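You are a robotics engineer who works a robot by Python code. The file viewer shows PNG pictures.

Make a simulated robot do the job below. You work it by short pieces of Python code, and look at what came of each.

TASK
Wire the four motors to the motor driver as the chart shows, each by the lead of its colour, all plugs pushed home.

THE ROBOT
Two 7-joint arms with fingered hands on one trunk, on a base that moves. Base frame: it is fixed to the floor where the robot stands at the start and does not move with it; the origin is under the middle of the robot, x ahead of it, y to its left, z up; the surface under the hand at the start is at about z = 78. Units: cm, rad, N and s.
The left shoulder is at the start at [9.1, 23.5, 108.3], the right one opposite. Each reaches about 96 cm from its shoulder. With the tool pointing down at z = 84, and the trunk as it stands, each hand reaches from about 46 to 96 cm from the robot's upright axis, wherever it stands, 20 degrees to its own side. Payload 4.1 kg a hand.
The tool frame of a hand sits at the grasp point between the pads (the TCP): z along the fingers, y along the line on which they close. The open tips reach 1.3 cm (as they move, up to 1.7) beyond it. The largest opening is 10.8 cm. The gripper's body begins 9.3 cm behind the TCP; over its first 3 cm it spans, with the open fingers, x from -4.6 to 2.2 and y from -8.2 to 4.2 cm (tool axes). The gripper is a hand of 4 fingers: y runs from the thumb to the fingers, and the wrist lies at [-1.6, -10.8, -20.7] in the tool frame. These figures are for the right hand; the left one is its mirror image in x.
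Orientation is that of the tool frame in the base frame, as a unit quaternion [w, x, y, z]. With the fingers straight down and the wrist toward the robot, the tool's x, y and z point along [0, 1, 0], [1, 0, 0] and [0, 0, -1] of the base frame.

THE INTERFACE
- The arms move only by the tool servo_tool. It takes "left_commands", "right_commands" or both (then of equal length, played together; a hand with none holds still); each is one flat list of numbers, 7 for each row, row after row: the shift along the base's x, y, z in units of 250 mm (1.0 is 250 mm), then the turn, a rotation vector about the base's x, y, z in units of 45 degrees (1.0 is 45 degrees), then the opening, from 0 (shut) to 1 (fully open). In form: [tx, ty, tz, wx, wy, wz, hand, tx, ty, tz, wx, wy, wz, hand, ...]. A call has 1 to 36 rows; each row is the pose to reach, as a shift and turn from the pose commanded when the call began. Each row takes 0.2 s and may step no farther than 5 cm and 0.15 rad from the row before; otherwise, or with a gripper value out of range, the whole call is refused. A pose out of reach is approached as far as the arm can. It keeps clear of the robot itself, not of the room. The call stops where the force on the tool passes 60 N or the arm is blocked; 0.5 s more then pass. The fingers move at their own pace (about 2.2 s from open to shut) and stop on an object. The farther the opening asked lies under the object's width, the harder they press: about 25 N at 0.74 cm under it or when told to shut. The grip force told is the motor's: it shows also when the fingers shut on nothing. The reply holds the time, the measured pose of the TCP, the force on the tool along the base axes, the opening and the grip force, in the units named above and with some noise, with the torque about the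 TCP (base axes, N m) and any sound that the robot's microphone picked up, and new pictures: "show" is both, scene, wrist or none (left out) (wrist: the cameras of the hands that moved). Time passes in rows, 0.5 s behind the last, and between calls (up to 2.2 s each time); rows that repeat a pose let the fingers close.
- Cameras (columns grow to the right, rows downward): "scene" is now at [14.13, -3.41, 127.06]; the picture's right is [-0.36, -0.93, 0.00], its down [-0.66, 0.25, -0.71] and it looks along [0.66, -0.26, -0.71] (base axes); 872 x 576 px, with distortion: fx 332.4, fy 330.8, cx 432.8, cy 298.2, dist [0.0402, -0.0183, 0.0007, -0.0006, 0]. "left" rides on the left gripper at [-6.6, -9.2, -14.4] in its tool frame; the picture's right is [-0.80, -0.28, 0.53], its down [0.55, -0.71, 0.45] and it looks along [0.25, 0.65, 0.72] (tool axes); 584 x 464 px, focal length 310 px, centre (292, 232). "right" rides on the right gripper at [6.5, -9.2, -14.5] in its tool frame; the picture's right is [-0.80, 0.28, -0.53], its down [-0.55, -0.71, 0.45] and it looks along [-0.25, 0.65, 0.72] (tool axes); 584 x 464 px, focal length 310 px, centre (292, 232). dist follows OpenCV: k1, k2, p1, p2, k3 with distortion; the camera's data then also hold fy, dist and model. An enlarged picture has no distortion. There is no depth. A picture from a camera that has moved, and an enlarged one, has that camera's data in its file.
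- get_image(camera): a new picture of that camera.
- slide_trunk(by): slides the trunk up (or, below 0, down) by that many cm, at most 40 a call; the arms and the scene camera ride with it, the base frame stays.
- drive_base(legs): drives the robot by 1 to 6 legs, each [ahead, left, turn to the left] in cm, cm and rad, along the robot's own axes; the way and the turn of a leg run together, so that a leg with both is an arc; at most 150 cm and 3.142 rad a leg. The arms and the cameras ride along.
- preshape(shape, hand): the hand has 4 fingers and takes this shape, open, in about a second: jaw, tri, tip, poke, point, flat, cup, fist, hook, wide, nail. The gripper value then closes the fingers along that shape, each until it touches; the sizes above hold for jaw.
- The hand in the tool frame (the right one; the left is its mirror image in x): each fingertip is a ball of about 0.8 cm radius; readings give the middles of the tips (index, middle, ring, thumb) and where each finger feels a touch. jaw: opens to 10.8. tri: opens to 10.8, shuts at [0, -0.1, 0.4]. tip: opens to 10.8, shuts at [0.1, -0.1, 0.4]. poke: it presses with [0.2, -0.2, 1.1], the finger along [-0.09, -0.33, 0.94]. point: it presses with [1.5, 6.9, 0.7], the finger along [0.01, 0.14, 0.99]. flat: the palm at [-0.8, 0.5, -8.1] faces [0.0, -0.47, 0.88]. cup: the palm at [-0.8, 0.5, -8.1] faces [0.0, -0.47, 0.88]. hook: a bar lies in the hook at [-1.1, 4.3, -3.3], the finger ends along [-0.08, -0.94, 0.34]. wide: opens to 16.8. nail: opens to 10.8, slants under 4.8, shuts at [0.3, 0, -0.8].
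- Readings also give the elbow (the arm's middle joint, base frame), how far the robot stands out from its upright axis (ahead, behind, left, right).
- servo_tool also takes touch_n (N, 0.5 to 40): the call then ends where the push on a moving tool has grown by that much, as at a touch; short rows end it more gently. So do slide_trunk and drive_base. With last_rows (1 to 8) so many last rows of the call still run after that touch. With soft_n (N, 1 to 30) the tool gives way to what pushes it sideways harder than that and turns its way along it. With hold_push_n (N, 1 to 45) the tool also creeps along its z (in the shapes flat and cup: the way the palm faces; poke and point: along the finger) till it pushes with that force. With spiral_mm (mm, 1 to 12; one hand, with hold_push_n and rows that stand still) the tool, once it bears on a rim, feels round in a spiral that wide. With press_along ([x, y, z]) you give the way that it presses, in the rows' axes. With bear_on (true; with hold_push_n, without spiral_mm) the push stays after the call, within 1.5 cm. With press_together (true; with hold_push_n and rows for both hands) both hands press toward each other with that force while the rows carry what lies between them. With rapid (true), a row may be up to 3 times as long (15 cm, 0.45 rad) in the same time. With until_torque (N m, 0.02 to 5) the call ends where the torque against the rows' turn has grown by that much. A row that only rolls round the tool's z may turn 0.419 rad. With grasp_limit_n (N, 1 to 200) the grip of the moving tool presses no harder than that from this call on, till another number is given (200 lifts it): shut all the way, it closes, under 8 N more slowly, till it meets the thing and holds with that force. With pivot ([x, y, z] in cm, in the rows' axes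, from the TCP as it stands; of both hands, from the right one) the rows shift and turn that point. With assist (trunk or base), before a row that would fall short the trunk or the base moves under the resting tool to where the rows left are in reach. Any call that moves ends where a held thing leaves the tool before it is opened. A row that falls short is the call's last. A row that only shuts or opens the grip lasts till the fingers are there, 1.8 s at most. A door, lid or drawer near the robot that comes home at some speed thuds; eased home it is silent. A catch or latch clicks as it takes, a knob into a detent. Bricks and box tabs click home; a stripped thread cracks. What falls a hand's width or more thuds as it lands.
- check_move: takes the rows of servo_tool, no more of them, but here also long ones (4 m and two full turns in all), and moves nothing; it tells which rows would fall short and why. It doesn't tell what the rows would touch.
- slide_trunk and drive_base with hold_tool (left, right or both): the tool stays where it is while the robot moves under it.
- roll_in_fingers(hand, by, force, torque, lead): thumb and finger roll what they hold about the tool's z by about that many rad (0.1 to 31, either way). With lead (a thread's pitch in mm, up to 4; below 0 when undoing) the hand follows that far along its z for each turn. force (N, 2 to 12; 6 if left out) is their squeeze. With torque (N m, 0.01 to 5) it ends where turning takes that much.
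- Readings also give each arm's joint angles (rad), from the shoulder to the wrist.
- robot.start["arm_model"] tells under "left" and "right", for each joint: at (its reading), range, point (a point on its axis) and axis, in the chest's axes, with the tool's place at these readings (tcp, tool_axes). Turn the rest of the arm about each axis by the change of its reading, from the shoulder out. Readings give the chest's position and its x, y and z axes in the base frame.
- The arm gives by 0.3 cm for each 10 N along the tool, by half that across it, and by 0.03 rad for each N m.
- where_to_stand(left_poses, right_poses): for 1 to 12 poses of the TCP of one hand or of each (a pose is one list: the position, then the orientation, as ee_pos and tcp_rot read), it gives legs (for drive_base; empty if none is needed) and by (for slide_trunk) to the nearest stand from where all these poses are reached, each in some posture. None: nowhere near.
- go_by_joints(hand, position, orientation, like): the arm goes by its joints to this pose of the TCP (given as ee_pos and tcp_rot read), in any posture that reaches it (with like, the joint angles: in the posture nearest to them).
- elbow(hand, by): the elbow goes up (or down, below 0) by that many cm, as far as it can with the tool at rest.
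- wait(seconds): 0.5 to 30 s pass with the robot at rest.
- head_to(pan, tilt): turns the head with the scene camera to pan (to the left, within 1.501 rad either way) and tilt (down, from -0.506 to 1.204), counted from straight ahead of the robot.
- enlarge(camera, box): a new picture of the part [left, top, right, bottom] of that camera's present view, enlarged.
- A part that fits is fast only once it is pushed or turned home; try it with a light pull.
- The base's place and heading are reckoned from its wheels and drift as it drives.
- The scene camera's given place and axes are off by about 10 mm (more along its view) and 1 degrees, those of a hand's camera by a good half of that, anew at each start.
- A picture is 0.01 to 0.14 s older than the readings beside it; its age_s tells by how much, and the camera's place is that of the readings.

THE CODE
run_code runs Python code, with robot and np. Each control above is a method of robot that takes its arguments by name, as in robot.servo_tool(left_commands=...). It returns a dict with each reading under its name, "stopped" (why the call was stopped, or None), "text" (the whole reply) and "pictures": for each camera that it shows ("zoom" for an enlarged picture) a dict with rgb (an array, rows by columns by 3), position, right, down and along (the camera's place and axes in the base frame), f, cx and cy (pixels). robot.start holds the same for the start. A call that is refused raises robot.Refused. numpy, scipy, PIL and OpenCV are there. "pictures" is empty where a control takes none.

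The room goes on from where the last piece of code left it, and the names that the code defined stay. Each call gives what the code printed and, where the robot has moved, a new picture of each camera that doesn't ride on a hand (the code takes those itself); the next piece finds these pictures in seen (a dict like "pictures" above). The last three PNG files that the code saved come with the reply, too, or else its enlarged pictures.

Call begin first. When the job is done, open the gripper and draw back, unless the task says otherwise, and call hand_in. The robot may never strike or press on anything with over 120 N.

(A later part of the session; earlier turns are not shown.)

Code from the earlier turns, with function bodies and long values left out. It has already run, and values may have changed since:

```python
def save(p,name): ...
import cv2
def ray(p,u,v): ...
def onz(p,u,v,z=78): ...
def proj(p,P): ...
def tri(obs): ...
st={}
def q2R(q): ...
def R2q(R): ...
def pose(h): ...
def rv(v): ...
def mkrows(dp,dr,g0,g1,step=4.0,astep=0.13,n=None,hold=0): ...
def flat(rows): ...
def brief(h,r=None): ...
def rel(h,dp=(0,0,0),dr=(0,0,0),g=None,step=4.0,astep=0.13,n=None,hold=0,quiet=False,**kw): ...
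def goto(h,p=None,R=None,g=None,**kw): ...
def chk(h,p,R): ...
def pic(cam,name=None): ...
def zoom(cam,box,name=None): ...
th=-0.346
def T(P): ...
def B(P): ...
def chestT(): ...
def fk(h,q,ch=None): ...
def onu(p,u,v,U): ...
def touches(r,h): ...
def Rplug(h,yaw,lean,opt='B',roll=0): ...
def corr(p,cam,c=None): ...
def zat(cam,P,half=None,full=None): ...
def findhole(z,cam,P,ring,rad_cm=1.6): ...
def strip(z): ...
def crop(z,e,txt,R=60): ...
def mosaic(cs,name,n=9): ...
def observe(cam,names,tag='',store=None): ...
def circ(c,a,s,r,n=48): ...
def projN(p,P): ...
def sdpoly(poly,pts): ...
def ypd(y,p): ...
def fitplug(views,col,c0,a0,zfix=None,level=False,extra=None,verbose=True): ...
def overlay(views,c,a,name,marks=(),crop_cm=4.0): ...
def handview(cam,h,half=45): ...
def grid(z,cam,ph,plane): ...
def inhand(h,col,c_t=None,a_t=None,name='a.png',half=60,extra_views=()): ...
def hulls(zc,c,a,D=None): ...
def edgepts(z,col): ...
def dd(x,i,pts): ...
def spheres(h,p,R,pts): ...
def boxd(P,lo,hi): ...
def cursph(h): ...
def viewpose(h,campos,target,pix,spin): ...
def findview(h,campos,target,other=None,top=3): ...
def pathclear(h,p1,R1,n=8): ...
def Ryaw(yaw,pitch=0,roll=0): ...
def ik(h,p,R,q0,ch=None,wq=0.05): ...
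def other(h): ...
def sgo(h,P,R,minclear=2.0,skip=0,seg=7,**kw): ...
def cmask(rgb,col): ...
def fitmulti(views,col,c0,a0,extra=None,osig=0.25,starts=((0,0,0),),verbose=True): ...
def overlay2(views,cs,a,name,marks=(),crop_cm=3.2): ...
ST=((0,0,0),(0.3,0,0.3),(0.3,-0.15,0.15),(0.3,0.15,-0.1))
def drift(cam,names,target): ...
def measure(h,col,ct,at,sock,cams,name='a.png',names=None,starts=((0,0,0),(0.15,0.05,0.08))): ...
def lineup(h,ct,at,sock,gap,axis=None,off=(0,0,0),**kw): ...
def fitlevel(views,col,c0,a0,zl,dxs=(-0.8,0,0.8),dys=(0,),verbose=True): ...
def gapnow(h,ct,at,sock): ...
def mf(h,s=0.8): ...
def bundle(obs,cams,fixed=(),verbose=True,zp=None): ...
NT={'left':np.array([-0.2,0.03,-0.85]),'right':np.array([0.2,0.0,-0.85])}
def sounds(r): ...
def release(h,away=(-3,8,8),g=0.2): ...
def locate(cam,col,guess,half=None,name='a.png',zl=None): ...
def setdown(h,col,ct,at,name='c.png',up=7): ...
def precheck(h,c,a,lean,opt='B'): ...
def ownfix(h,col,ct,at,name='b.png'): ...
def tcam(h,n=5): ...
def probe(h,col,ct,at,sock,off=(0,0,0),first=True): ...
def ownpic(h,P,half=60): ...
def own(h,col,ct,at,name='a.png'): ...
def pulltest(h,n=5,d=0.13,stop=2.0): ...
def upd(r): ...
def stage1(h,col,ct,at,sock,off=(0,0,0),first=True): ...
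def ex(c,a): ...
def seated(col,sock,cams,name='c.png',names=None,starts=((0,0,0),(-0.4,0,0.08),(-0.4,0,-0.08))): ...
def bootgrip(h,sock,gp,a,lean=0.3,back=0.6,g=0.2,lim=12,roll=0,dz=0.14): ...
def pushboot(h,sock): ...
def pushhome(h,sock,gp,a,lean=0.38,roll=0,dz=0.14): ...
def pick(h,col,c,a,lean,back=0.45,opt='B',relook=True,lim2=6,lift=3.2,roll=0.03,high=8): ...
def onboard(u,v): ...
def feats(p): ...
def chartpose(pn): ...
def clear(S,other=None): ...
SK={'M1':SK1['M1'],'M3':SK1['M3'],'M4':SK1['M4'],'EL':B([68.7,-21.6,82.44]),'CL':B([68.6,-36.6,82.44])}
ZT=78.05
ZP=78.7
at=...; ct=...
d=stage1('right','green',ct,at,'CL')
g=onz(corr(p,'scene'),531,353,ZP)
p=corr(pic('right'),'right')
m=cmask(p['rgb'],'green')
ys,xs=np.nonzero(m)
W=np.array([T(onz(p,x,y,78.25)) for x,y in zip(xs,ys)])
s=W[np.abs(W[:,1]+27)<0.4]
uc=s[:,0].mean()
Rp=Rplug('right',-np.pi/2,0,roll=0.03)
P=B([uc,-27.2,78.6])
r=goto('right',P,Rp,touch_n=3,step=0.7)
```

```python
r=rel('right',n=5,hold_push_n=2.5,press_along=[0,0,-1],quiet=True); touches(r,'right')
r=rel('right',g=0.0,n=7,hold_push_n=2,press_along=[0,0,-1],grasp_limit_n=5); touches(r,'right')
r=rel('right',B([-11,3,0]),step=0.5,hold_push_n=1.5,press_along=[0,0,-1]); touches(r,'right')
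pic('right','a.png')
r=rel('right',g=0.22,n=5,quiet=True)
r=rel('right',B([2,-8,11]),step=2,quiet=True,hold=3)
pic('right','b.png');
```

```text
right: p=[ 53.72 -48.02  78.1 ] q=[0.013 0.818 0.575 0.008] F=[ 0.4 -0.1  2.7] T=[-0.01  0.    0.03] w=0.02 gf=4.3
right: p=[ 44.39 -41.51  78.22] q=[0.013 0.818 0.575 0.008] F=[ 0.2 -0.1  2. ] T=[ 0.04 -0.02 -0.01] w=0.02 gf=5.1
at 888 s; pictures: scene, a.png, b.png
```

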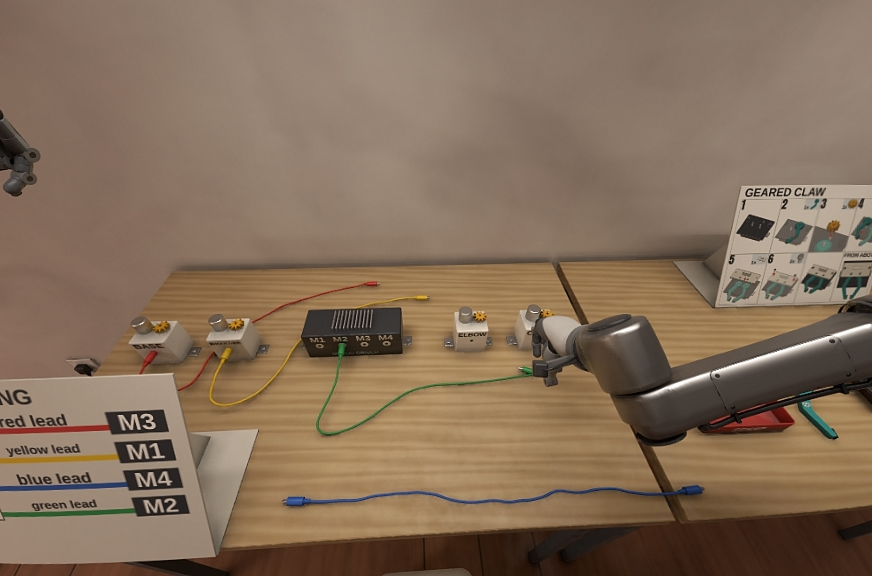

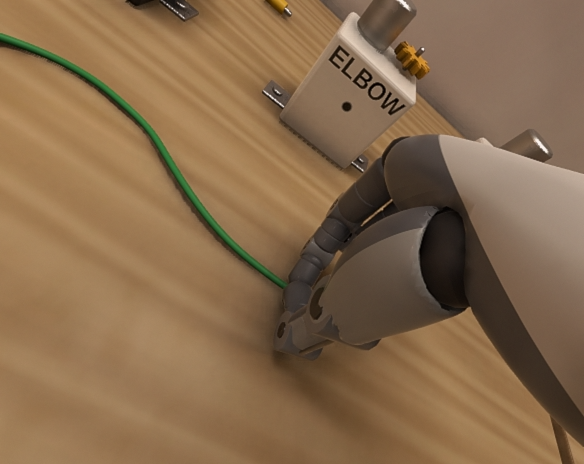

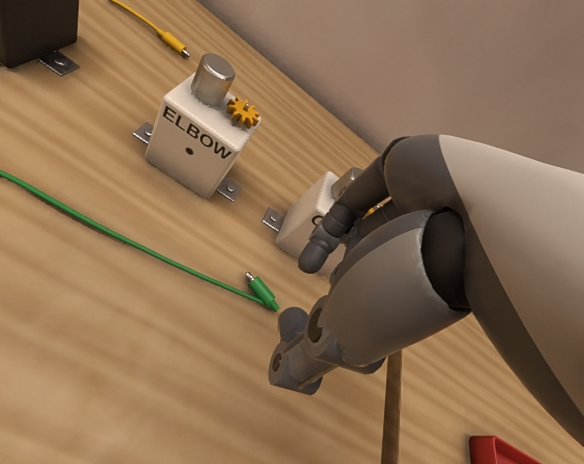

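```python
def locate2(cam,col,guess,name='c.png',half=70):
    """as locate, but finds the direction from the thick part's shape and tries both ends"""
    z=zat(cam,guess,half=half); zc=corr(z,cam); s=((guess-zc['position'])@zc['along'])/z['f']
    m=cmask(z['rgb'],col); k=int(1.0/s)|1
    mo=cv2.morphologyEx(m,cv2.MORPH_OPEN,cv2.getStructuringElement(cv2.MORPH_ELLIPSE,(k,k)))
    n,lab,stt,cen=cv2.connectedComponentsWithStats(mo)
    if n<2: save(z,name); print('not found'); return None,None
    i=1+np.argmin(np.linalg.norm(cen[1:]-proj(zc,guess),axis=1)); ys,xs=np.nonzero(lab==i)
    W=np.array([onz(zc,x,y,ZP) for x,y in zip(xs[::11],ys[::11])]); c0=W.mean(0); a0=np.linalg.svd(W-c0,full_matrices=False)[2][0]; pts=edgepts(z,col); best=None
    for sg in (1,-1):
        cs,a=fitlevel([(cam,z)],col,c0,sg*a0,ZP,dxs=(0,0.25),verbose=False); hb,ht,_=hulls(zc,cs[0],a)
        sc=np.exp(-((np.minimum(sdpoly(hb,pts),sdpoly(ht,pts))+0.5)*s/0.03)**2).sum()
        if best is None or sc>best[0]: best=(sc,cs,a)
    _,cs,a=best; print('plug',T(cs[0]),'yaw',round(np.arctan2(a[1],a[0])-th,3)); overlay2([(cam,z)],cs,a,name); return cs[0],a
p=corr(pic('right'),'right'); c,a=locate2('right','green',onz(p,261,290,ZP))
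yaw=np.arctan2(a[1],a[0])-th
Rp=Rplug('right',yaw,0,roll=0.03); P=c+0.6*a-Rp@NT['right']; P[2]=ZT+0.55
print(chk('right',P+[0,0,9],Rp).split('\n')[0]); precheck('right',c,a,0)
```

```text
plug [ 62.86  -33.341  78.7  ] yaw 1.185
every row is in reach
every row is in reach margin 0.2 [-0.8  0.7  0.5  1.8  0.8 -1.2  4.1 11.   2.5  8.3 14.6 21.8 28.  30.2 37.6 39.4]
at 888 s; pictures: scene, c.png
```

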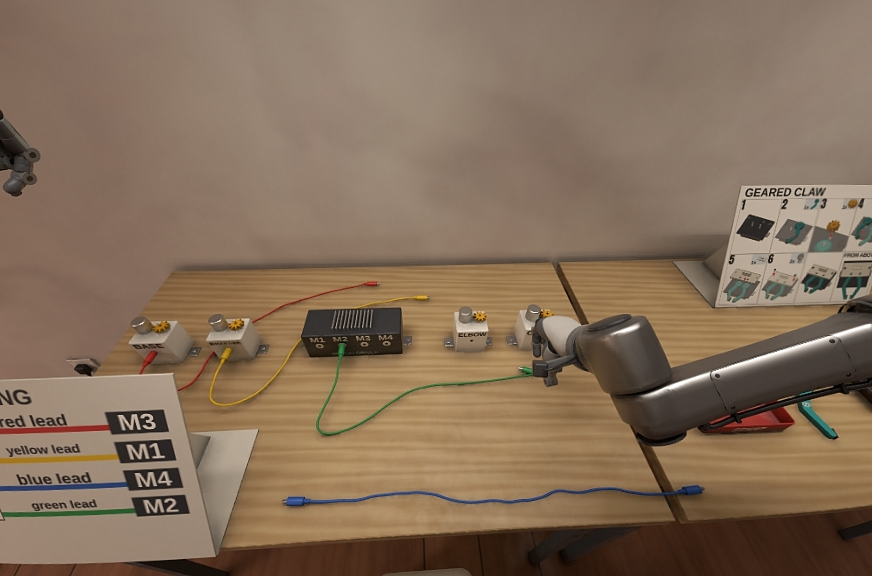

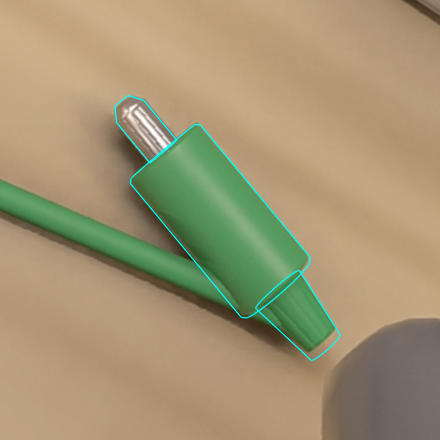

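```python
a2=B(ypd(0.92,0))
Rq=Rplug('right',0.92,0,'A'); print(chk('right',c+[0,0,0],Rq).split('\n')[0])
q,e,m,pts=ik('right',c,Rq,st['right_joint angles']); print(q,e,m)
q,e,m,pts=ik('right',B([57,-33,79]),Rplug('right',-0.1,0,'A'),q); print(q,e,m,T(pts[3]))
ok=pick('right','green',c+0.3*a,a2,0.0,back=0.0,opt='A',relook=False,lim2=8,lift=1.6); print(ok,st['right_joint angles'])
```

```text
every row is in reach
[ 1.051  0.965 -1.772  2.153  0.439 -1.535  2.382] 0.0001266381791299058 0.3607169969535913
[ 0.819  0.826 -1.307  2.093  0.957 -2.007  3.002] 2.884991824619498 4.440892098500626e-16 [ 43.924 -55.765 105.641]
  > right_touch: [[0.48, 1.63, 0.15], -, -, [0.51, -1.58, -0.07]]
[ 62.886 -33.317  78.12 ] [ 62.872 -33.238  78.6  ]
right: p=[ 47.89 -52.61  77.97] q=[0.015 0.959 0.282 0.005] F=[-0.2  0.1  4.4] T=[-0.01 -0.04 -0.03] w=1.15 gf=5.3
  > right_touch: [[0.37, 0.97, -0.45], -, -, [0.37, -0.44, -0.7]]
  > right_touch: [[0.14, 0.88, -0.82], -, -, [0.24, -0.35, -1.0]]
right: p=[ 47.96 -52.54  79.5 ] q=[0.015 0.959 0.283 0.004] F=[-0.3  0.  -0.1] T=[ 0.04 -0.03  0.03] w=1.04 gf=7.9
  > right_touch: [[0.18, 0.97, -0.92], -, -, [0.37, -0.42, -1.01]]
True [1.1, 0.972, -1.812, 2.201, 0.438, -1.576, 2.424]
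at 900 s; pictures: scene, b.png
```

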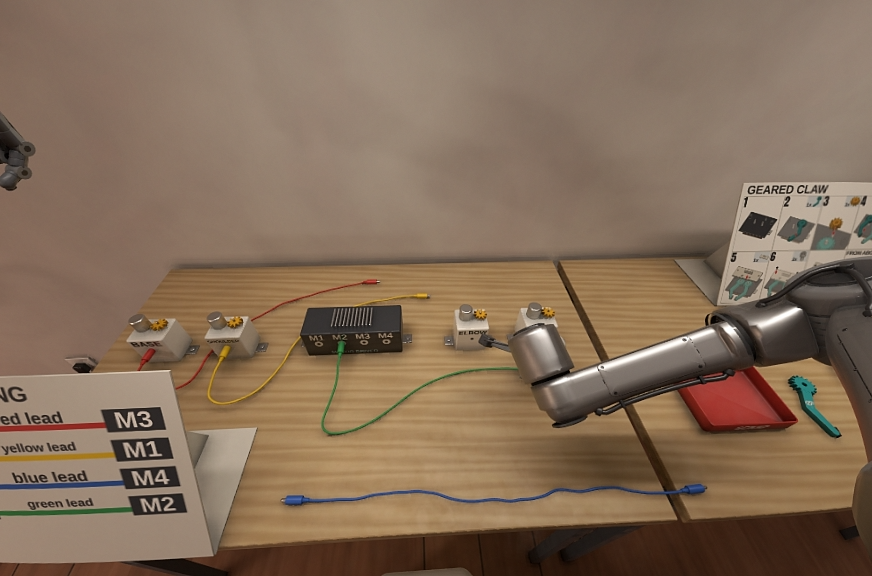

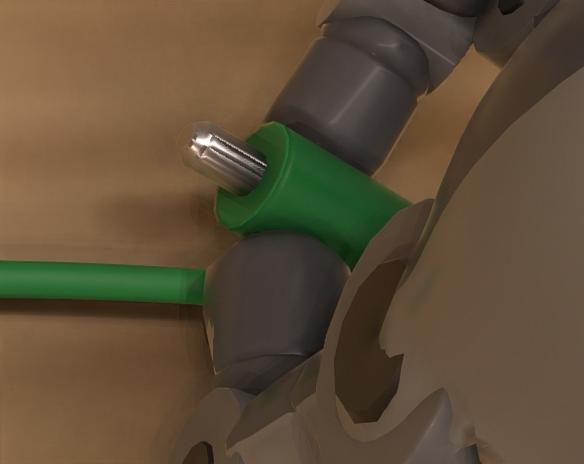

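```python
P=B([57,-36,79.6])
for yw in (0.1,0.2,0.3,0.4):
    t=chk('right',P,Rplug('right',yw,0,'A',roll=-0.03)).split('\n')[0]; print(yw,t[:80])
    if 'every' in t: break
r=goto('right',P,Rplug('right',yw,0,'A',roll=-0.03),step=0.8,astep=0.08,touch_n=4); touches(r,'right')
r=rel('right',[0,0,-1.9],step=0.3,touch_n=2.5,quiet=True)
r=rel('right',g=0.2,n=6,quiet=True)
r=rel('right',[0,0,10],step=1.5,quiet=True)
sgo('right',B([58,-39,90]),Rplug('right',-0.5,0.13),hold=3,seg=14)
c,a=locate2('right','green',B([56.5,-36,ZP])); print(st['right_joint angles'])
```

```text
0.1 every row is in reach
right: p=[ 41.29 -53.37  79.51] q=[ 0.016  0.992 -0.123  0.001] F=[-0.3 -1.  -0.5] T=[-0.02  0.01 -0.01] w=1.05 gf=8.0
  > right_touch: [[0.25, 0.87, -0.84], -, -, [0.36, -0.46, -1.02]]
 elbow clear 3.9 -> 3.9
 elbow clear 4.8 -> 4.2
 elbow clear 5.6 -> 7.7
plug [ 56.527 -36.077  78.7  ] yaw 0.25
[0.492, 1.496, -0.869, 2.379, 1.114, -0.672, 0.003]
at 925 s; pictures: scene, c.png
```

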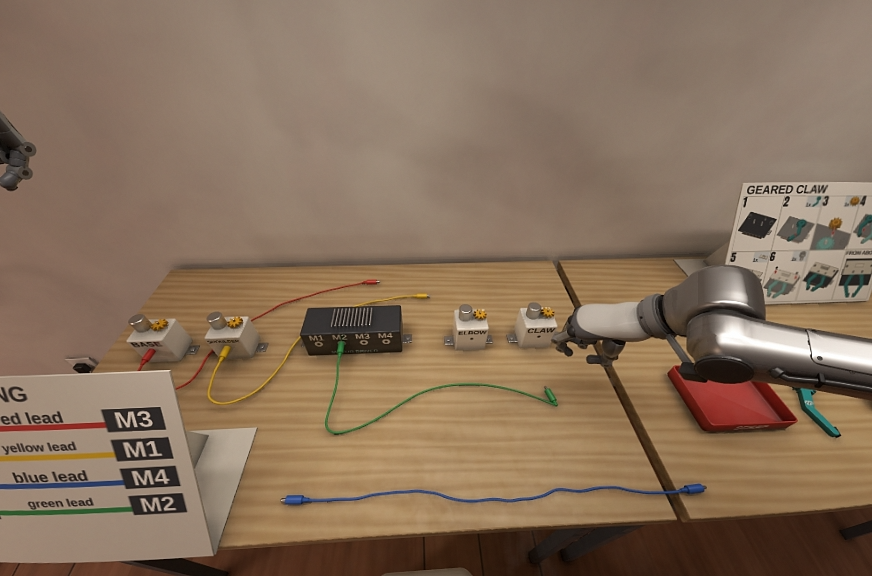

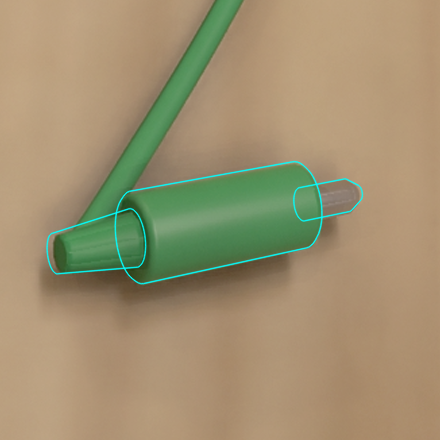

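```python
r=upd(robot.elbow(hand='right',by=15)); print(T(st['right_elbow']),st['right_joint angles'])
def pick(h,col,c,a,lean,back=0.45,opt='B',relook=True,lim2=6,lift=3.2,roll=0.03,high=8,g=0.22):
    rl=-roll if (h=='left')==(opt=='B') else roll
    def target(c,a):
        Rp=Rplug(h,np.arctan2(a[1],a[0])-th,lean,opt,roll=rl); P=c-back*a-Rp@NT[h]; P[2]=ZT+0.55; return P,Rp
    P,Rp=target(c,a)
    goto(h,P+[0,0,high],Rp,g=g,quiet=True,step=2.5)
    r=goto(h,P+[0,0,3.5],Rp,touch_n=4,step=1,quiet=True,hold=0)
    if r['stopped'] or np.linalg.norm(pose(h)[0]-P-[0,0,3.5])>0.6: print('STOP',r['stopped'],T(pose(h)[0]),st[h+'_joint angles']); return False
    if clear(cursph(h))[9:].min()<8: upd(robot.elbow(hand=h,by=10)); print('elbow raised',T(st[h+'_elbow']))
    if relook:
        upd(robot.wait(seconds=0.5))
        z=ownpic(h,c,half=70); cs,a2=fitlevel([(h,z)],col,c,a,c[2],dxs=(0,)); overlay2([(h,z)],cs,a2,'a.png')
        if np.linalg.norm(cs[0]-c)<0.6: c,a=cs[0],a2; P,Rp=target(c,a)
    r=goto(h,P,Rp,touch_n=4,step=0.5,quiet=True); touches(r,h)
    if r['stopped'] or np.linalg.norm(pose(h)[0]-P)>0.6: print('SHORT',T(pose(h)[0]),st[h+'_joint angles']); return False
    r=goto(h,P,Rp,quiet=True,hold=1)
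    r=rel(h,n=6,hold_push_n=4,press_along=[0,0,-1],quiet=True); touches(r,h); print(T(pose(h)[0]),T(P))
    r=rel(h,g=0.0,n=8,hold_push_n=4,press_along=[0,0,-1],grasp_limit_n=5); touches(r,h)
    r=rel(h,[0,0,lift],step=0.8,quiet=True); touches(r,h)
    r=rel(h,g=0.0,n=2,grasp_limit_n=lim2); touches(r,h)
    p_,R_=pose(h); save(zat(h,p_+R_@[0,0,-.5],half=60),'b.png')
    return st.get(h+'_touch') is not None and st[h+'_gripper_width']>0.4
if precheck('right',c,a,0.14) and pick('right','green',c,a,0.14,back=0.3,lim2=9,g=0.17):
    r=goto('right',B([62,-36.4,82.3]),Rplug('right',0,0.12),step=1.5,astep=0.1,hold=2); touches(r,'right')
    ct,at=measure('right','green',np.array([-0.1,0.0,-0.45]),np.array([-np.cos(.13),0,np.sin(.13)]),'CL',['scene'],names=['EL','M1','M3','M4'],starts=ST[:1]+((0.2,0,0.15),(0.2,0,-0.2)))
```

```text
[ 33.625 -67.178 132.39 ] [1.614, 1.536, -2.354, 2.274, 0.298, -0.15, 0.843]
every row is in reach margin 0.14 [-0.9  0.6  0.6  2.2  5.7  7.5  9.9 16.7 11.6 15.3 23.5 30.5 35.8 36.7 39.9 40.2]
plug [ 56.83  -36.428  78.7  ] yaw 0.255 pitch -0.000 score [87.] offs []
[ 56.823 -36.343  78.29 ] [ 56.84 -36.4   78.6 ]
right: p=[ 41.17 -53.4   78.36] q=[0.07  0.044 0.997 0.012] F=[0.  2.  4.7] T=[ 0.04 -0.04 -0.04] w=0.66 gf=5.3
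  > right_touch: [[0.22, 0.83, -0.62], -, -, [0.24, -0.36, -0.59]]
  > right_touch: [[0.18, 0.81, -0.52], -, -, [0.07, -0.38, -0.5]]
right: p=[ 41.11 -53.46  81.57] q=[0.07  0.045 0.996 0.012] F=[-0.2 -1.3 -0.6] T=[ 0.01 -0.01 -0.01] w=0.48 gf=9.3
  > right_touch: [[0.06, 0.76, -0.37], -, -, [0.01, -0.37, -0.41]]
right: p=[ 45.95 -55.28  82.16] q=[ 0.059  0.17   0.984 -0.011] F=[-0.5 -0.1  0. ] T=[-0.01 -0.02  0.  ] w=0.54 gf=8.9
  > right_touch: [[0.1, 0.83, -0.4], -, -, [-0.14, -0.35, -0.42]]
scene  ['EL', 'M1', 'M3', 'M4']
plug [ 61.838 -36.306  82.482] yaw 0.092 pitch -0.051 score [121. 104.] offs [-0.05  0.18]
drift [[0.0, 0.0, 0.0], [0.02, 0.0, 0.01]] resid [[-0.06, 0.0, -0.04], [0.07, -0.0, 0.04]]
in tool [ 0.133  0.159 -0.234] [-0.982  0.089  0.169]  tip-socket [-4.642  0.368 -0.123] axis [ 0.994  0.092 -0.051]
at 942 s; pictures: scene, b.png, a.png
```

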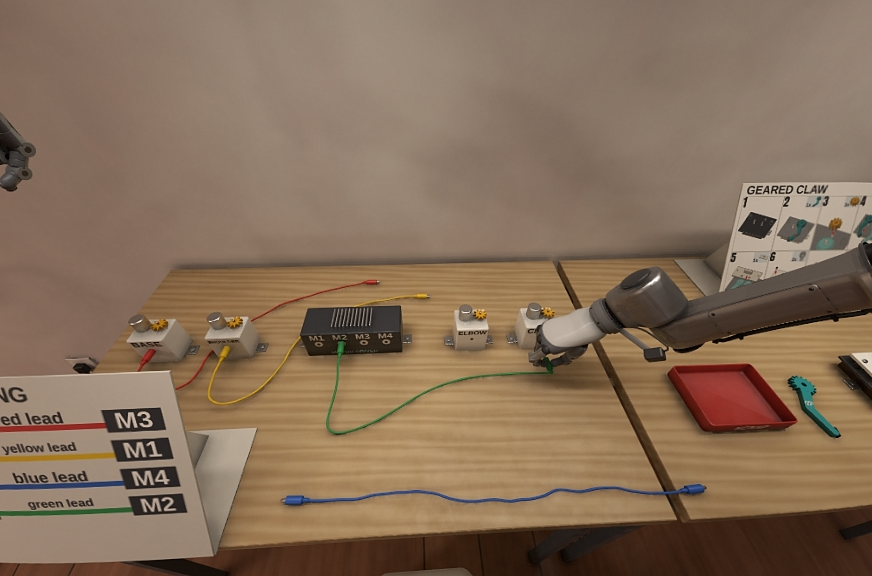

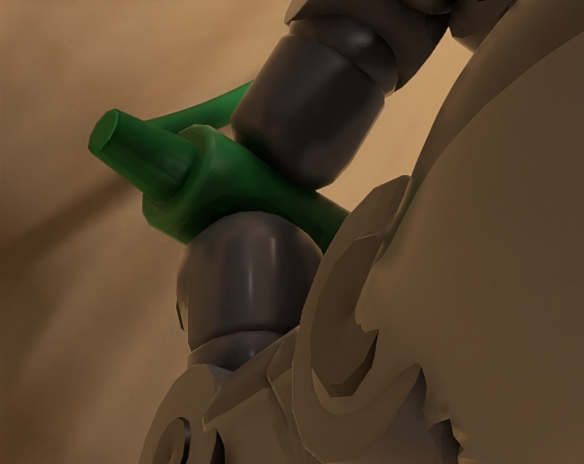

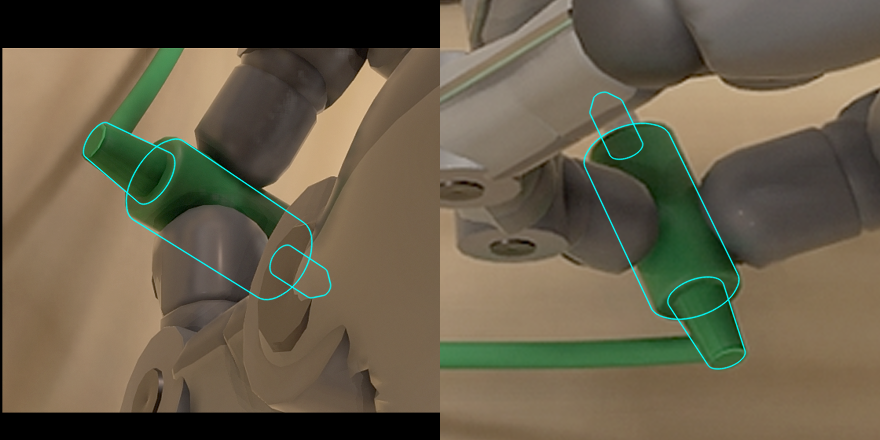

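```python
for cp in [(60,-6,89),(55,-8,89),(50,-14,90),(56,0,92)]:
    print(cp); res=findview('left',B(cp),SK['CL'],top=2)
```

```text
(60, -6, 89)
clear 4.6 margin 0.56 turn 2.72 (334, 410) 0.6 [ 58.632 -23.687  84.434] [ 1.356  0.57  -1.812  1.957  1.379 -0.125 -1.603]
clear 2.2 margin 0.46 turn 2.27 (434, 90) 1.8 [ 69.166 -19.611  97.142] [ 1.337  0.648 -1.796  2.053  2.148  0.864 -2.357]
(55, -8, 89)
clear 5.9 margin 0.21 turn 2.79 (284, 70) 2.4 [ 63.264 -22.112  97.253] [ 1.502  0.208 -2.357  1.756 -0.769 -1.599  0.198]
clear 2.2 margin 0.47 turn 1.90 (454, 232) 1.2 [ 66.233 -21.653  93.792] [ 1.33   0.648 -1.777  2.045  2.154  0.727 -1.769]
(50, -14, 90)
clear 4.3 margin 0.28 turn 1.72 (454, 232) 1.2 [ 64.355 -24.67   93.955] [ 1.523  0.422 -1.888  2.086  2.583  1.168 -1.929]
clear 3.3 margin 0.54 turn 2.03 (434, 90) 1.8 [ 64.132 -23.031  97.368] [ 1.356  0.335 -2.029  1.889 -0.675 -1.434  0.695]
(56, 0, 92)
clear 2.8 margin 0.36 turn 1.69 (434, 90) 1.2 [ 70.756 -10.467  94.874] [ 1.536  0.779 -1.963  2.151  2.451  0.931 -1.828]
clear 1.1 margin 0.58 turn 2.03 (434, 380) 0.0 [ 61.326 -17.047  96.073] [ 1.218  0.82  -1.805  1.933  0.933  0.65  -0.419]
at 942 s; pictures: none, as the robot has not moved
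```

```python
def probe2(h,col,ct,at,sock,off=(0,0,0),first=True,names=None,tn=2.5):
    if first: lineup(h,ct,at,sock,1.8,off=off,astep=0.06,quiet=True)
    lineup(h,ct,at,sock,0.5,off=off,quiet=True); upd(robot.wait(seconds=0.5))
    c1,a1=measure(h,col,ct,at,sock,['scene'],name='a.png',names=names,starts=((0,0,0),))
    r=rel(h,B([1.1,0,0]),step=0.08,touch_n=tn,quiet=True); print('stopped' if r['stopped'] else 'no touch',st.get(h+'_touch'),st[h+'_grip_force']); upd(robot.wait(seconds=0.5)); gapnow(h,c1,a1,sock)
    c2,a2=measure(h,col,c1,a1,sock,['scene'],name='b.png',names=names,starts=((0,0,0),))
    return c2,a2
c2,a2=probe2('right','green',ct,at,'CL',names=['EL','M3','M4'])
```

```text
> right_touch: [[0.16, 0.77, -0.56], -, -, [0.13, -0.4, -0.55]]
  > right_touch: [[0.18, 0.78, -0.49], -, -, [0.1, -0.43, -0.51]]
scene  ['EL', 'M3', 'M4']
plug [ 65.881 -36.311  82.382] yaw 0.035 pitch 0.029 score [133.  97.] offs [0.06 0.06]
drift [[0.0, 0.0, 0.0], [0.02, -0.0, 0.01]] resid [[-0.02, -0.0, -0.01], [0.02, 0.0, 0.01]]
in tool [ 0.358  0.135 -0.319] [-0.982  0.127  0.141]  tip-socket [-0.621  0.153  0.104] axis [0.999 0.035 0.029]
stopped [[0.24, 0.81, -0.35], None, [-3.05, 1.85, -3.15], [-0.13, -0.37, -0.29]] 8.2
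tip-socket [0.125 0.057 0.215] F [-0.79  -1.348  2.3  ]
scene  ['EL', 'M3', 'M4']
plug [ 66.734 -36.412  82.41 ] yaw 0.013 pitch 0.010 score [131. 107.] offs [0.02 0.07]
drift [[0.0, 0.0, 0.0], [0.01, 0.0, 0.01]] resid [[-0.02, 0.0, -0.02], [0.02, -0.0, 0.02]]
in tool [ 0.251  0.168 -0.166] [-0.981  0.108  0.161]  tip-socket [0.261 0.033 0.039] axis [1.    0.013 0.01 ]
at 951 s; pictures: scene, a.png, b.png
```

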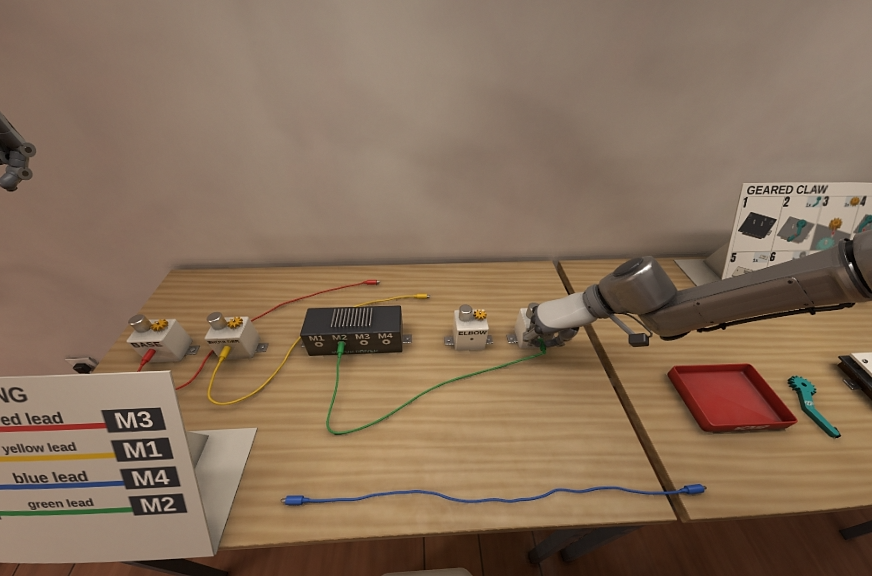

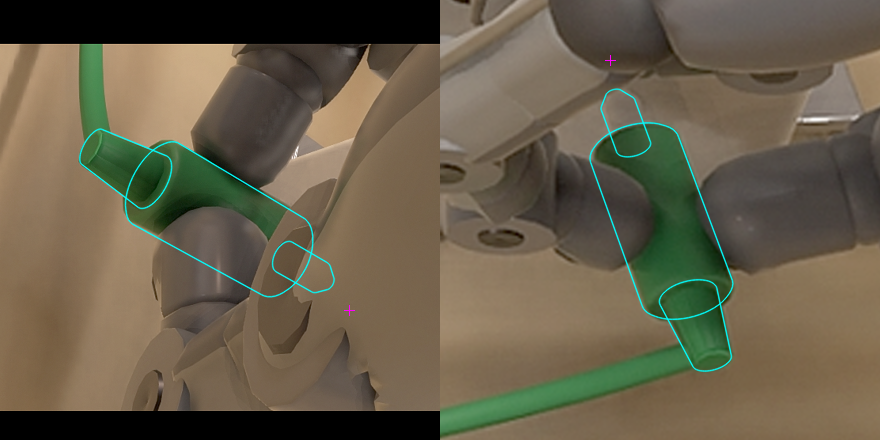

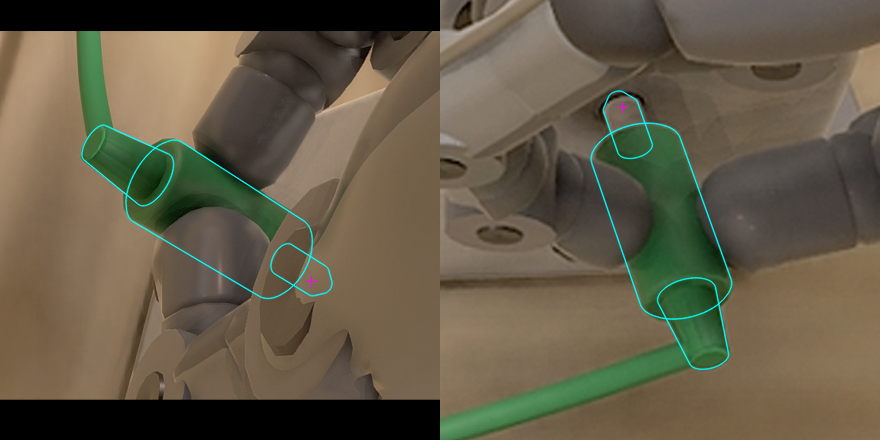

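```python
r=rel('right',B([0.45,0,0]),step=0.06,touch_n=4.5,quiet=True); print(r['stopped'],st.get('right_touch'),st['right_grip_force']); sounds(r)
print(mf('right'))
c3,a3=measure('right','green',c2,a2,'CL',['scene'],name='b.png',names=['EL','M3','M4'],starts=((0,0,0),))
```

```text
stopped in row 8 (right hand): the force on the tool changed by as much as was asked; the commanded pose now lies on the row's line, as far along as the tool got [[0.18, 0.81, -0.46], None, [-3.0, 1.85, -3.11], [-0.09, -0.41, -0.28]] 8.8
  text: ["stopped in row 8 (right hand): the force on the tool changed by as much as was asked; the commanded pose now lies on the row's line, as far along as the tool got"]
[-1.015 -1.312  2.29 ]
scene  ['EL', 'M3', 'M4']
plug [ 67.033 -36.338  82.348] yaw -0.010 pitch 0.020 score [134. 115.] offs [0.11 0.2 ]
drift [[0.0, 0.0, 0.0], [0.02, 0.0, 0.01]] resid [[-0.07, 0.0, -0.05], [0.07, 0.0, 0.05]]
in tool [ 0.2    0.111 -0.21 ] [-0.985  0.085  0.151]  tip-socket [0.458 0.011 0.033] axis [ 1.   -0.01  0.02]
at 954 s; pictures: scene, b.png
```

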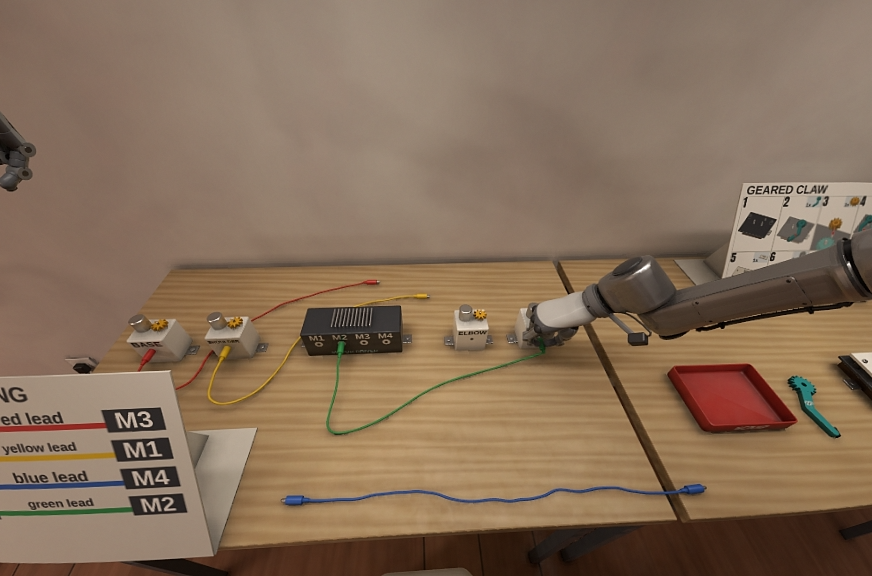

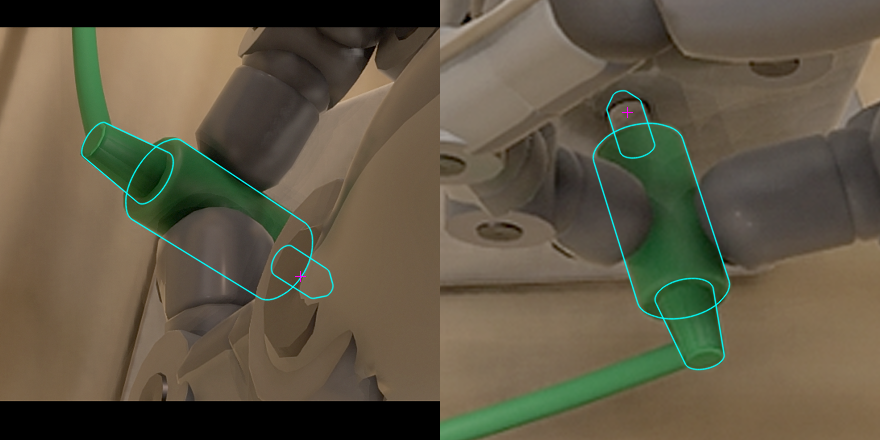

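```python
r=rel('right',B([0.4,0,0]),step=0.06,touch_n=6.5,quiet=True); print(r['stopped'] is not None,st.get('right_touch'),st['right_grip_force']); sounds(r)
c3,a3=measure('right','green',c3,a3,'CL',['scene'],name='b.png',names=['EL','M3','M4'],starts=((0,0,0),))
r=rel('right',g=0.2,n=6,quiet=True); touches(r,'right')
r=rel('right',B([-1.2,0,4]),step=0.5,touch_n=4,quiet=True); touches(r,'right')
r=goto('right',B([61,-42,90]),Rplug('right',-1.0,0.35),quiet=True,hold=3)
gp,a=seated('green','CL',['right','scene'],names=['EL','M3','M4'])
```

```text
True [[0.29, 0.81, -0.39], [-2.14, 2.64, -3.2], [-2.97, 1.75, -3.06], [-0.18, -0.37, -0.31]] 9.4
  text: ["stopped in row 7 (right hand): the force on the tool changed by as much as was asked; the commanded pose now lies on the row's line, as far along as the tool got"]
scene  ['EL', 'M3', 'M4']
plug [ 66.914 -36.351  82.512] yaw -0.016 pitch 0.020 score [127. 105.] offs [-0.02  0.15]
drift [[0.0, 0.0, 0.0], [0.02, 0.0, 0.01]] resid [[-0.05, 0.0, -0.04], [0.05, -0.0, 0.04]]
in tool [ 0.315  0.237 -0.201] [-0.985  0.076  0.152]  tip-socket [0.438 0.053 0.107] axis [ 1.    -0.016  0.02 ]
  > right_touch: [-, [-1.97, 3.63, -3.1], [-3.16, 2.97, -3.0], -]
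right  ['EL']
scene  ['EL', 'M3', 'M4']
plug [ 66.973 -36.39   82.247] yaw 0.002 pitch 0.069 score [150. 229.] offs [0.06 0.04]
CL gap [0.45 0.48] axis [0.998 0.002 0.069]
at 963 s; pictures: scene, b.png, c.png
```

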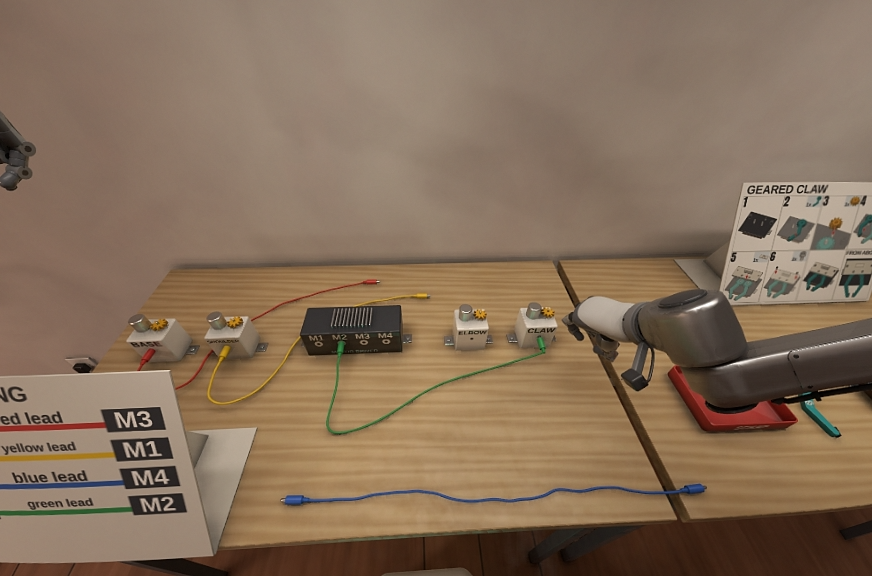

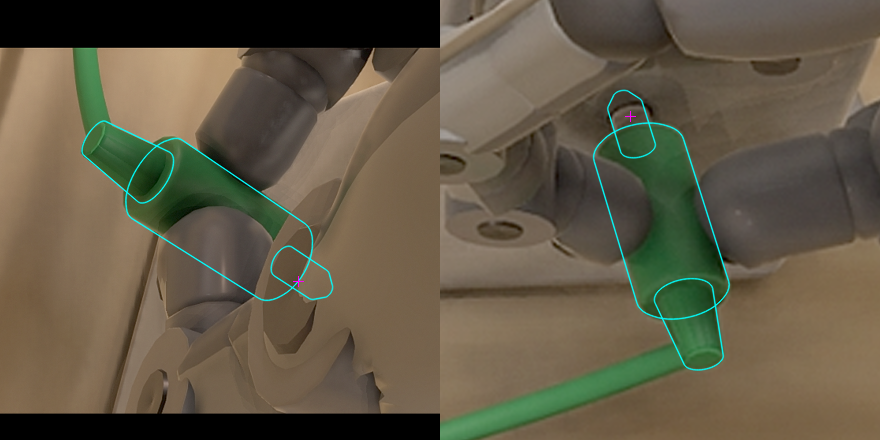

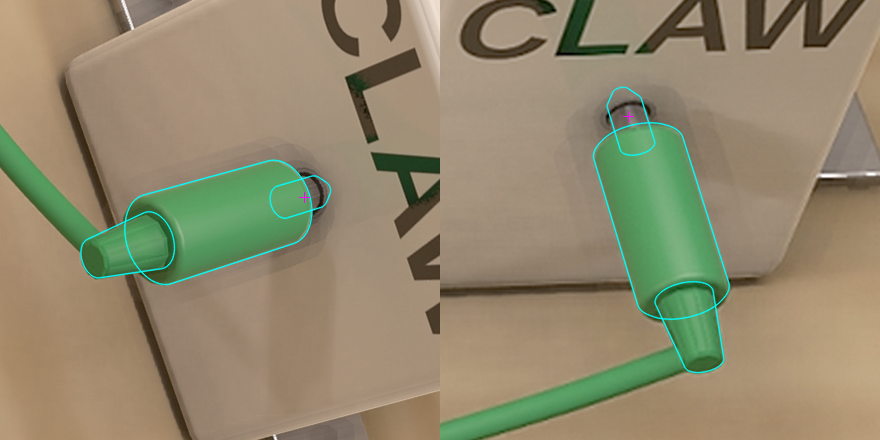

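```python
ok=pushhome('right','CL',gp-0.08,a); print(ok)
if ok:
    release('right',away=(-3,-8,6)); gp,a=seated('green','CL',['scene'],names=['EL','M3','M4'])
```

```text
place error [-0.141  0.055 -0.113]
right: p=[ 49.27 -56.44  81.46] q=[ 0.184  0.169  0.968 -0.031] F=[-0.7 -0.8 -0.2] T=[ 0.03 -0.02  0.01] w=0.05 gf=12.0
  > right_touch: [[0.23, 0.22, -0.88], -, -, [0.22, -0.42, -0.91]]
[[0.27, 0.69, -0.73], [-0.87, -0.19, -6.34], [-2.65, -0.51, -7.1], [0.22, -0.98, -0.89]]
pinch [ 0.225 -0.1   -0.895] rel socket [-3.76  -0.067 -0.175]
  text: []
8 moved [0.136 0.006 0.09 ] F [-7.135 -0.553 -0.6  ] 0.04 12.1 [[0.24, 0.17, -0.99], None, None, [0.06, -0.39, -0.85]]
  text: ['heard: snap']
14 moved [ 0.676 -0.107 -0.01 ] F [-10.406  -0.031  -0.9  ] 0.05 11.7 [[0.18, 0.18, -0.91], None, None, [0.03, -0.48, -0.86]]
  text: []
14 moved [ 0.846  0.071 -0.07 ] F [-14.835  -1.309   1.8  ] 0.18 12.2 [[0.19, 0.24, -0.95], None, None, [0.08, -0.44, -0.93]]
True
  text: []
right: p=[ 48.86 -56.17  86.61] q=[ 0.185  0.171  0.967 -0.031] F=[-0.3 -0.5 -0.7] T=[-0.03  0.   -0.01] w=2.3 gf=0.0
  text: []
scene  ['EL', 'M3', 'M4']
plug [ 67.52  -36.407  82.413] yaw -0.019 pitch -0.021 score [225.] offs []
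CL gap [-0.1] axis [ 1.    -0.019 -0.021]
at 986 s; pictures: scene, a.png, c.png
```

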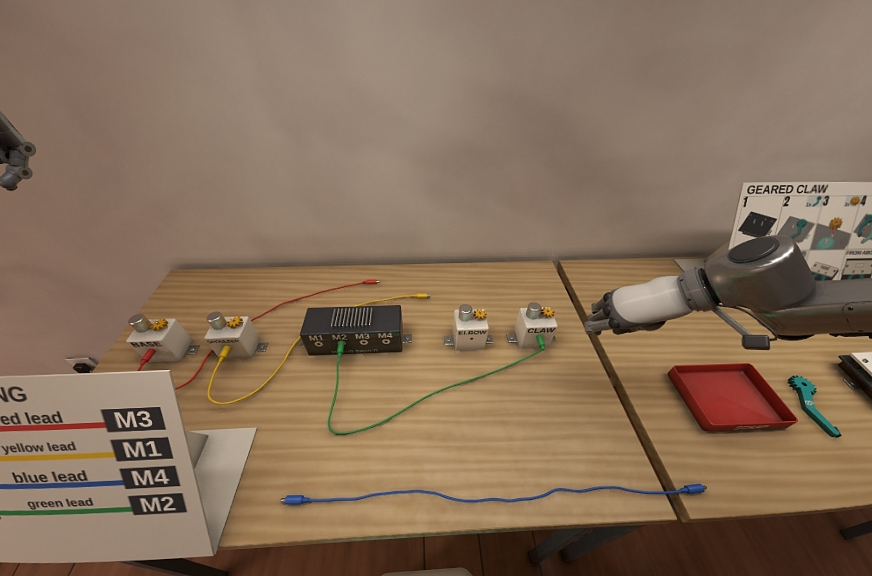

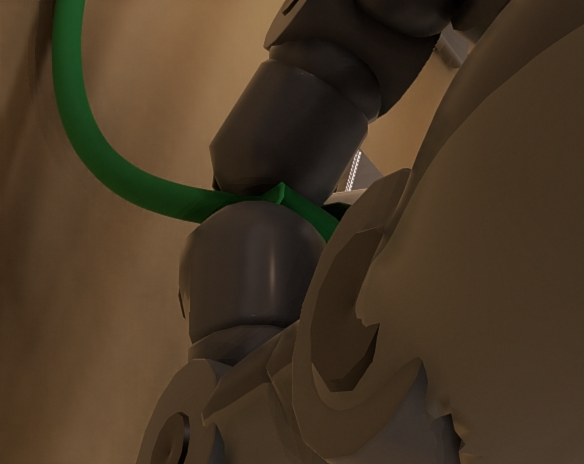

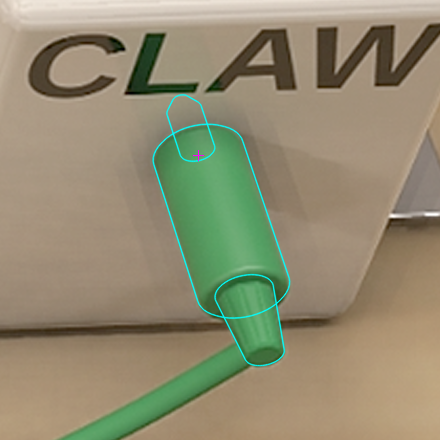

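```python
r=upd(robot.slide_trunk(by=10)); print(r['stopped'],st['chest position'])
p=pic('scene'); 
m=cmask(p['rgb'],'blue'); ys,xs=np.nonzero(m); W=np.array([T(onz(corr(p,'scene'),x,y,ZP)) for x,y in zip(xs,ys)]); W=W[(W[:,0]<46)&(W[:,1]<20)&(W[:,1]>-70)]; print(W[W[:,1].argmin()],W[W[:,1].argmax()])
g=B(W[W[:,1]<W[:,1].min()+2.6].mean(0)); print(T(g))
ok=sgo('right',g+B([0.5,-3,12]),Rplug('right',-np.pi/2,0.2),hold=3,seg=10) is not None; print(st['right_joint angles'],T(st['right_elbow']))
if ok: c,a=locate2('right','blue',g); precheck('right',c,a,0.22)
```

```text
None [5.75, -12.65, 131.08]
[ 39.193 -56.479  78.7  ] [40.452 12.466 78.7  ]
[ 38.879 -55.116  78.7  ]
[-0.326, 1.826, -0.97, 2.306, -0.548, -0.763, 1.998] [ 16.228 -71.611 138.12 ]
plug [ 39.02  -55.226  78.7  ] yaw -1.482
every row is in reach margin 0.47 [-0.9  0.6  0.6  2.2  5.7  9.5 15.6 23.4 12.  20.2 27.1 34.1 39.7 41.4 45.3 47.6]
at 994 s; pictures: scene, c.png
```

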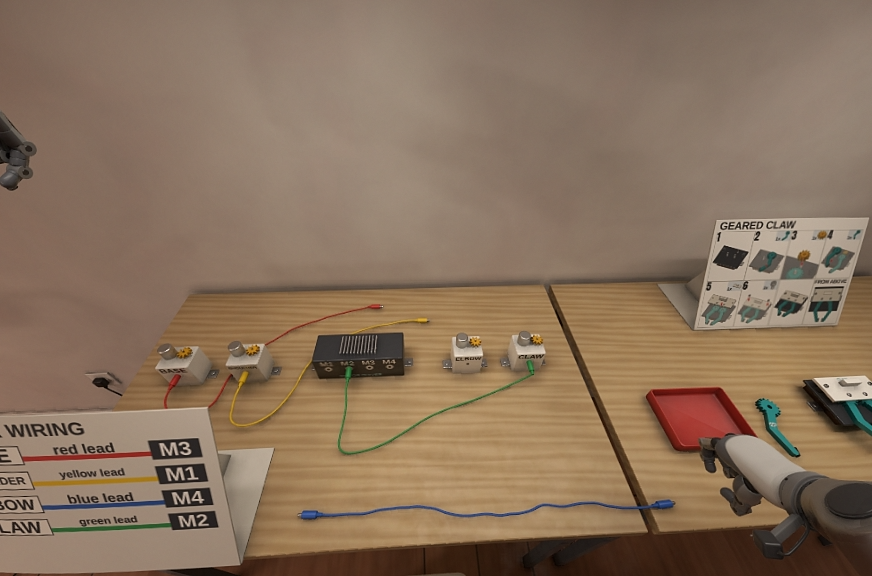

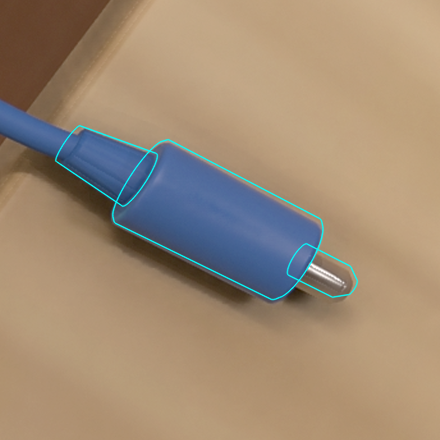

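```python
if pick('right','blue',c,a,0.22,back=0.55,lim2=8):
    r=goto('right',B([50,-50,92]),Rplug('right',-1.2,0.22),step=2.5,quiet=True)
    r=goto('right',B([58,-30,98]),Rplug('right',-0.4,0.22),step=2.5,astep=0.1); touches(r,'right'); pic('scene','c.png')
    r=goto('right',B([61,-21.4,90]),Rplug('right',0,0.15),step=2,astep=0.1,quiet=True)
    r=goto('right',B([62,-21.4,82.3]),Rplug('right',0,0.12),step=1.5,astep=0.1,hold=2); touches(r,'right'); print(st['right_joint angles'],T(st['right_elbow']))
    ct,at=measure('right','blue',np.array([-0.3,0.0,-0.4]),np.array([-np.cos(.2),0,np.sin(.2)]),'EL',['scene'],names=['M1','M3','M4'],starts=ST[:1]+((0.2,0,0.15),(0.2,0,-0.2)))
```

```text
plug [ 39.098 -55.143  78.7  ] yaw -1.462 pitch -0.000 score [105.] offs []
  > right_touch: [[0.47, 1.71, 0.12], -, -, [0.53, -1.56, -0.03]]
[ 39.174 -55.058  78.23 ] [ 39.103 -54.973  78.6  ]
right: p=[ 18.19 -65.07  78.22] q=[ 0.08   0.78   0.616 -0.077] F=[0.7 0.2 3.9] T=[ 0.01  0.   -0.03] w=0.93 gf=4.9
  > right_touch: [[0.45, 0.78, -0.38], -, -, [0.23, -0.57, -0.68]]
  > right_touch: [[0.23, 0.72, -0.61], -, -, [0.2, -0.49, -0.72]]
right: p=[ 17.95 -65.    81.18] q=[ 0.08   0.78   0.615 -0.078] F=[ 0.2 -0.4 -1.3] T=[ 0.02 -0.01  0.01] w=0.83 gf=3.3
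  > right_touch: [[0.26, 0.69, -0.56], -, -, [0.21, -0.45, -0.65]]
right: p=[ 44.4  -47.81  98.09] q=[ 0.102  0.364  0.925 -0.041] F=[ 1.1 -0.2 -0.1] T=[-0.03 -0.02 -0.02] w=0.85 gf=3.5
  > right_touch: [[0.28, 0.7, -0.57], -, -, [0.19, -0.7, -0.69]]
right: p=[ 51.13 -41.    82.26] q=[ 0.059  0.171  0.983 -0.006] F=[ 0.1  0.3 -0.4] T=[-0.04 -0.04  0.03] w=0.75 gf=4.0
  > right_touch: [[0.26, 0.68, -0.55], -, -, [0.21, -0.49, -0.75]]
[1.059, 0.925, -1.74, 1.913, 1.112, -0.337, -0.267] [ 46.791 -56.787 122.3  ]
scene  ['M1', 'M3', 'M4']
plug [ 62.114 -21.206  82.59 ] yaw 0.027 pitch -0.046 score [70. 53.] offs [-0.08  0.49]
drift [[0.0, 0.0, 0.0], [0.03, -0.02, 0.01]] resid [[-0.19, 0.02, -0.11], [0.19, -0.02, 0.11]]
in tool [ 0.029  0.082 -0.18 ] [-0.986  0.024  0.163]  tip-socket [-4.508  0.323 -0.109] axis [ 0.999  0.027 -0.045]
at 1020 s; pictures: scene, b.png, c.png, a.png
```

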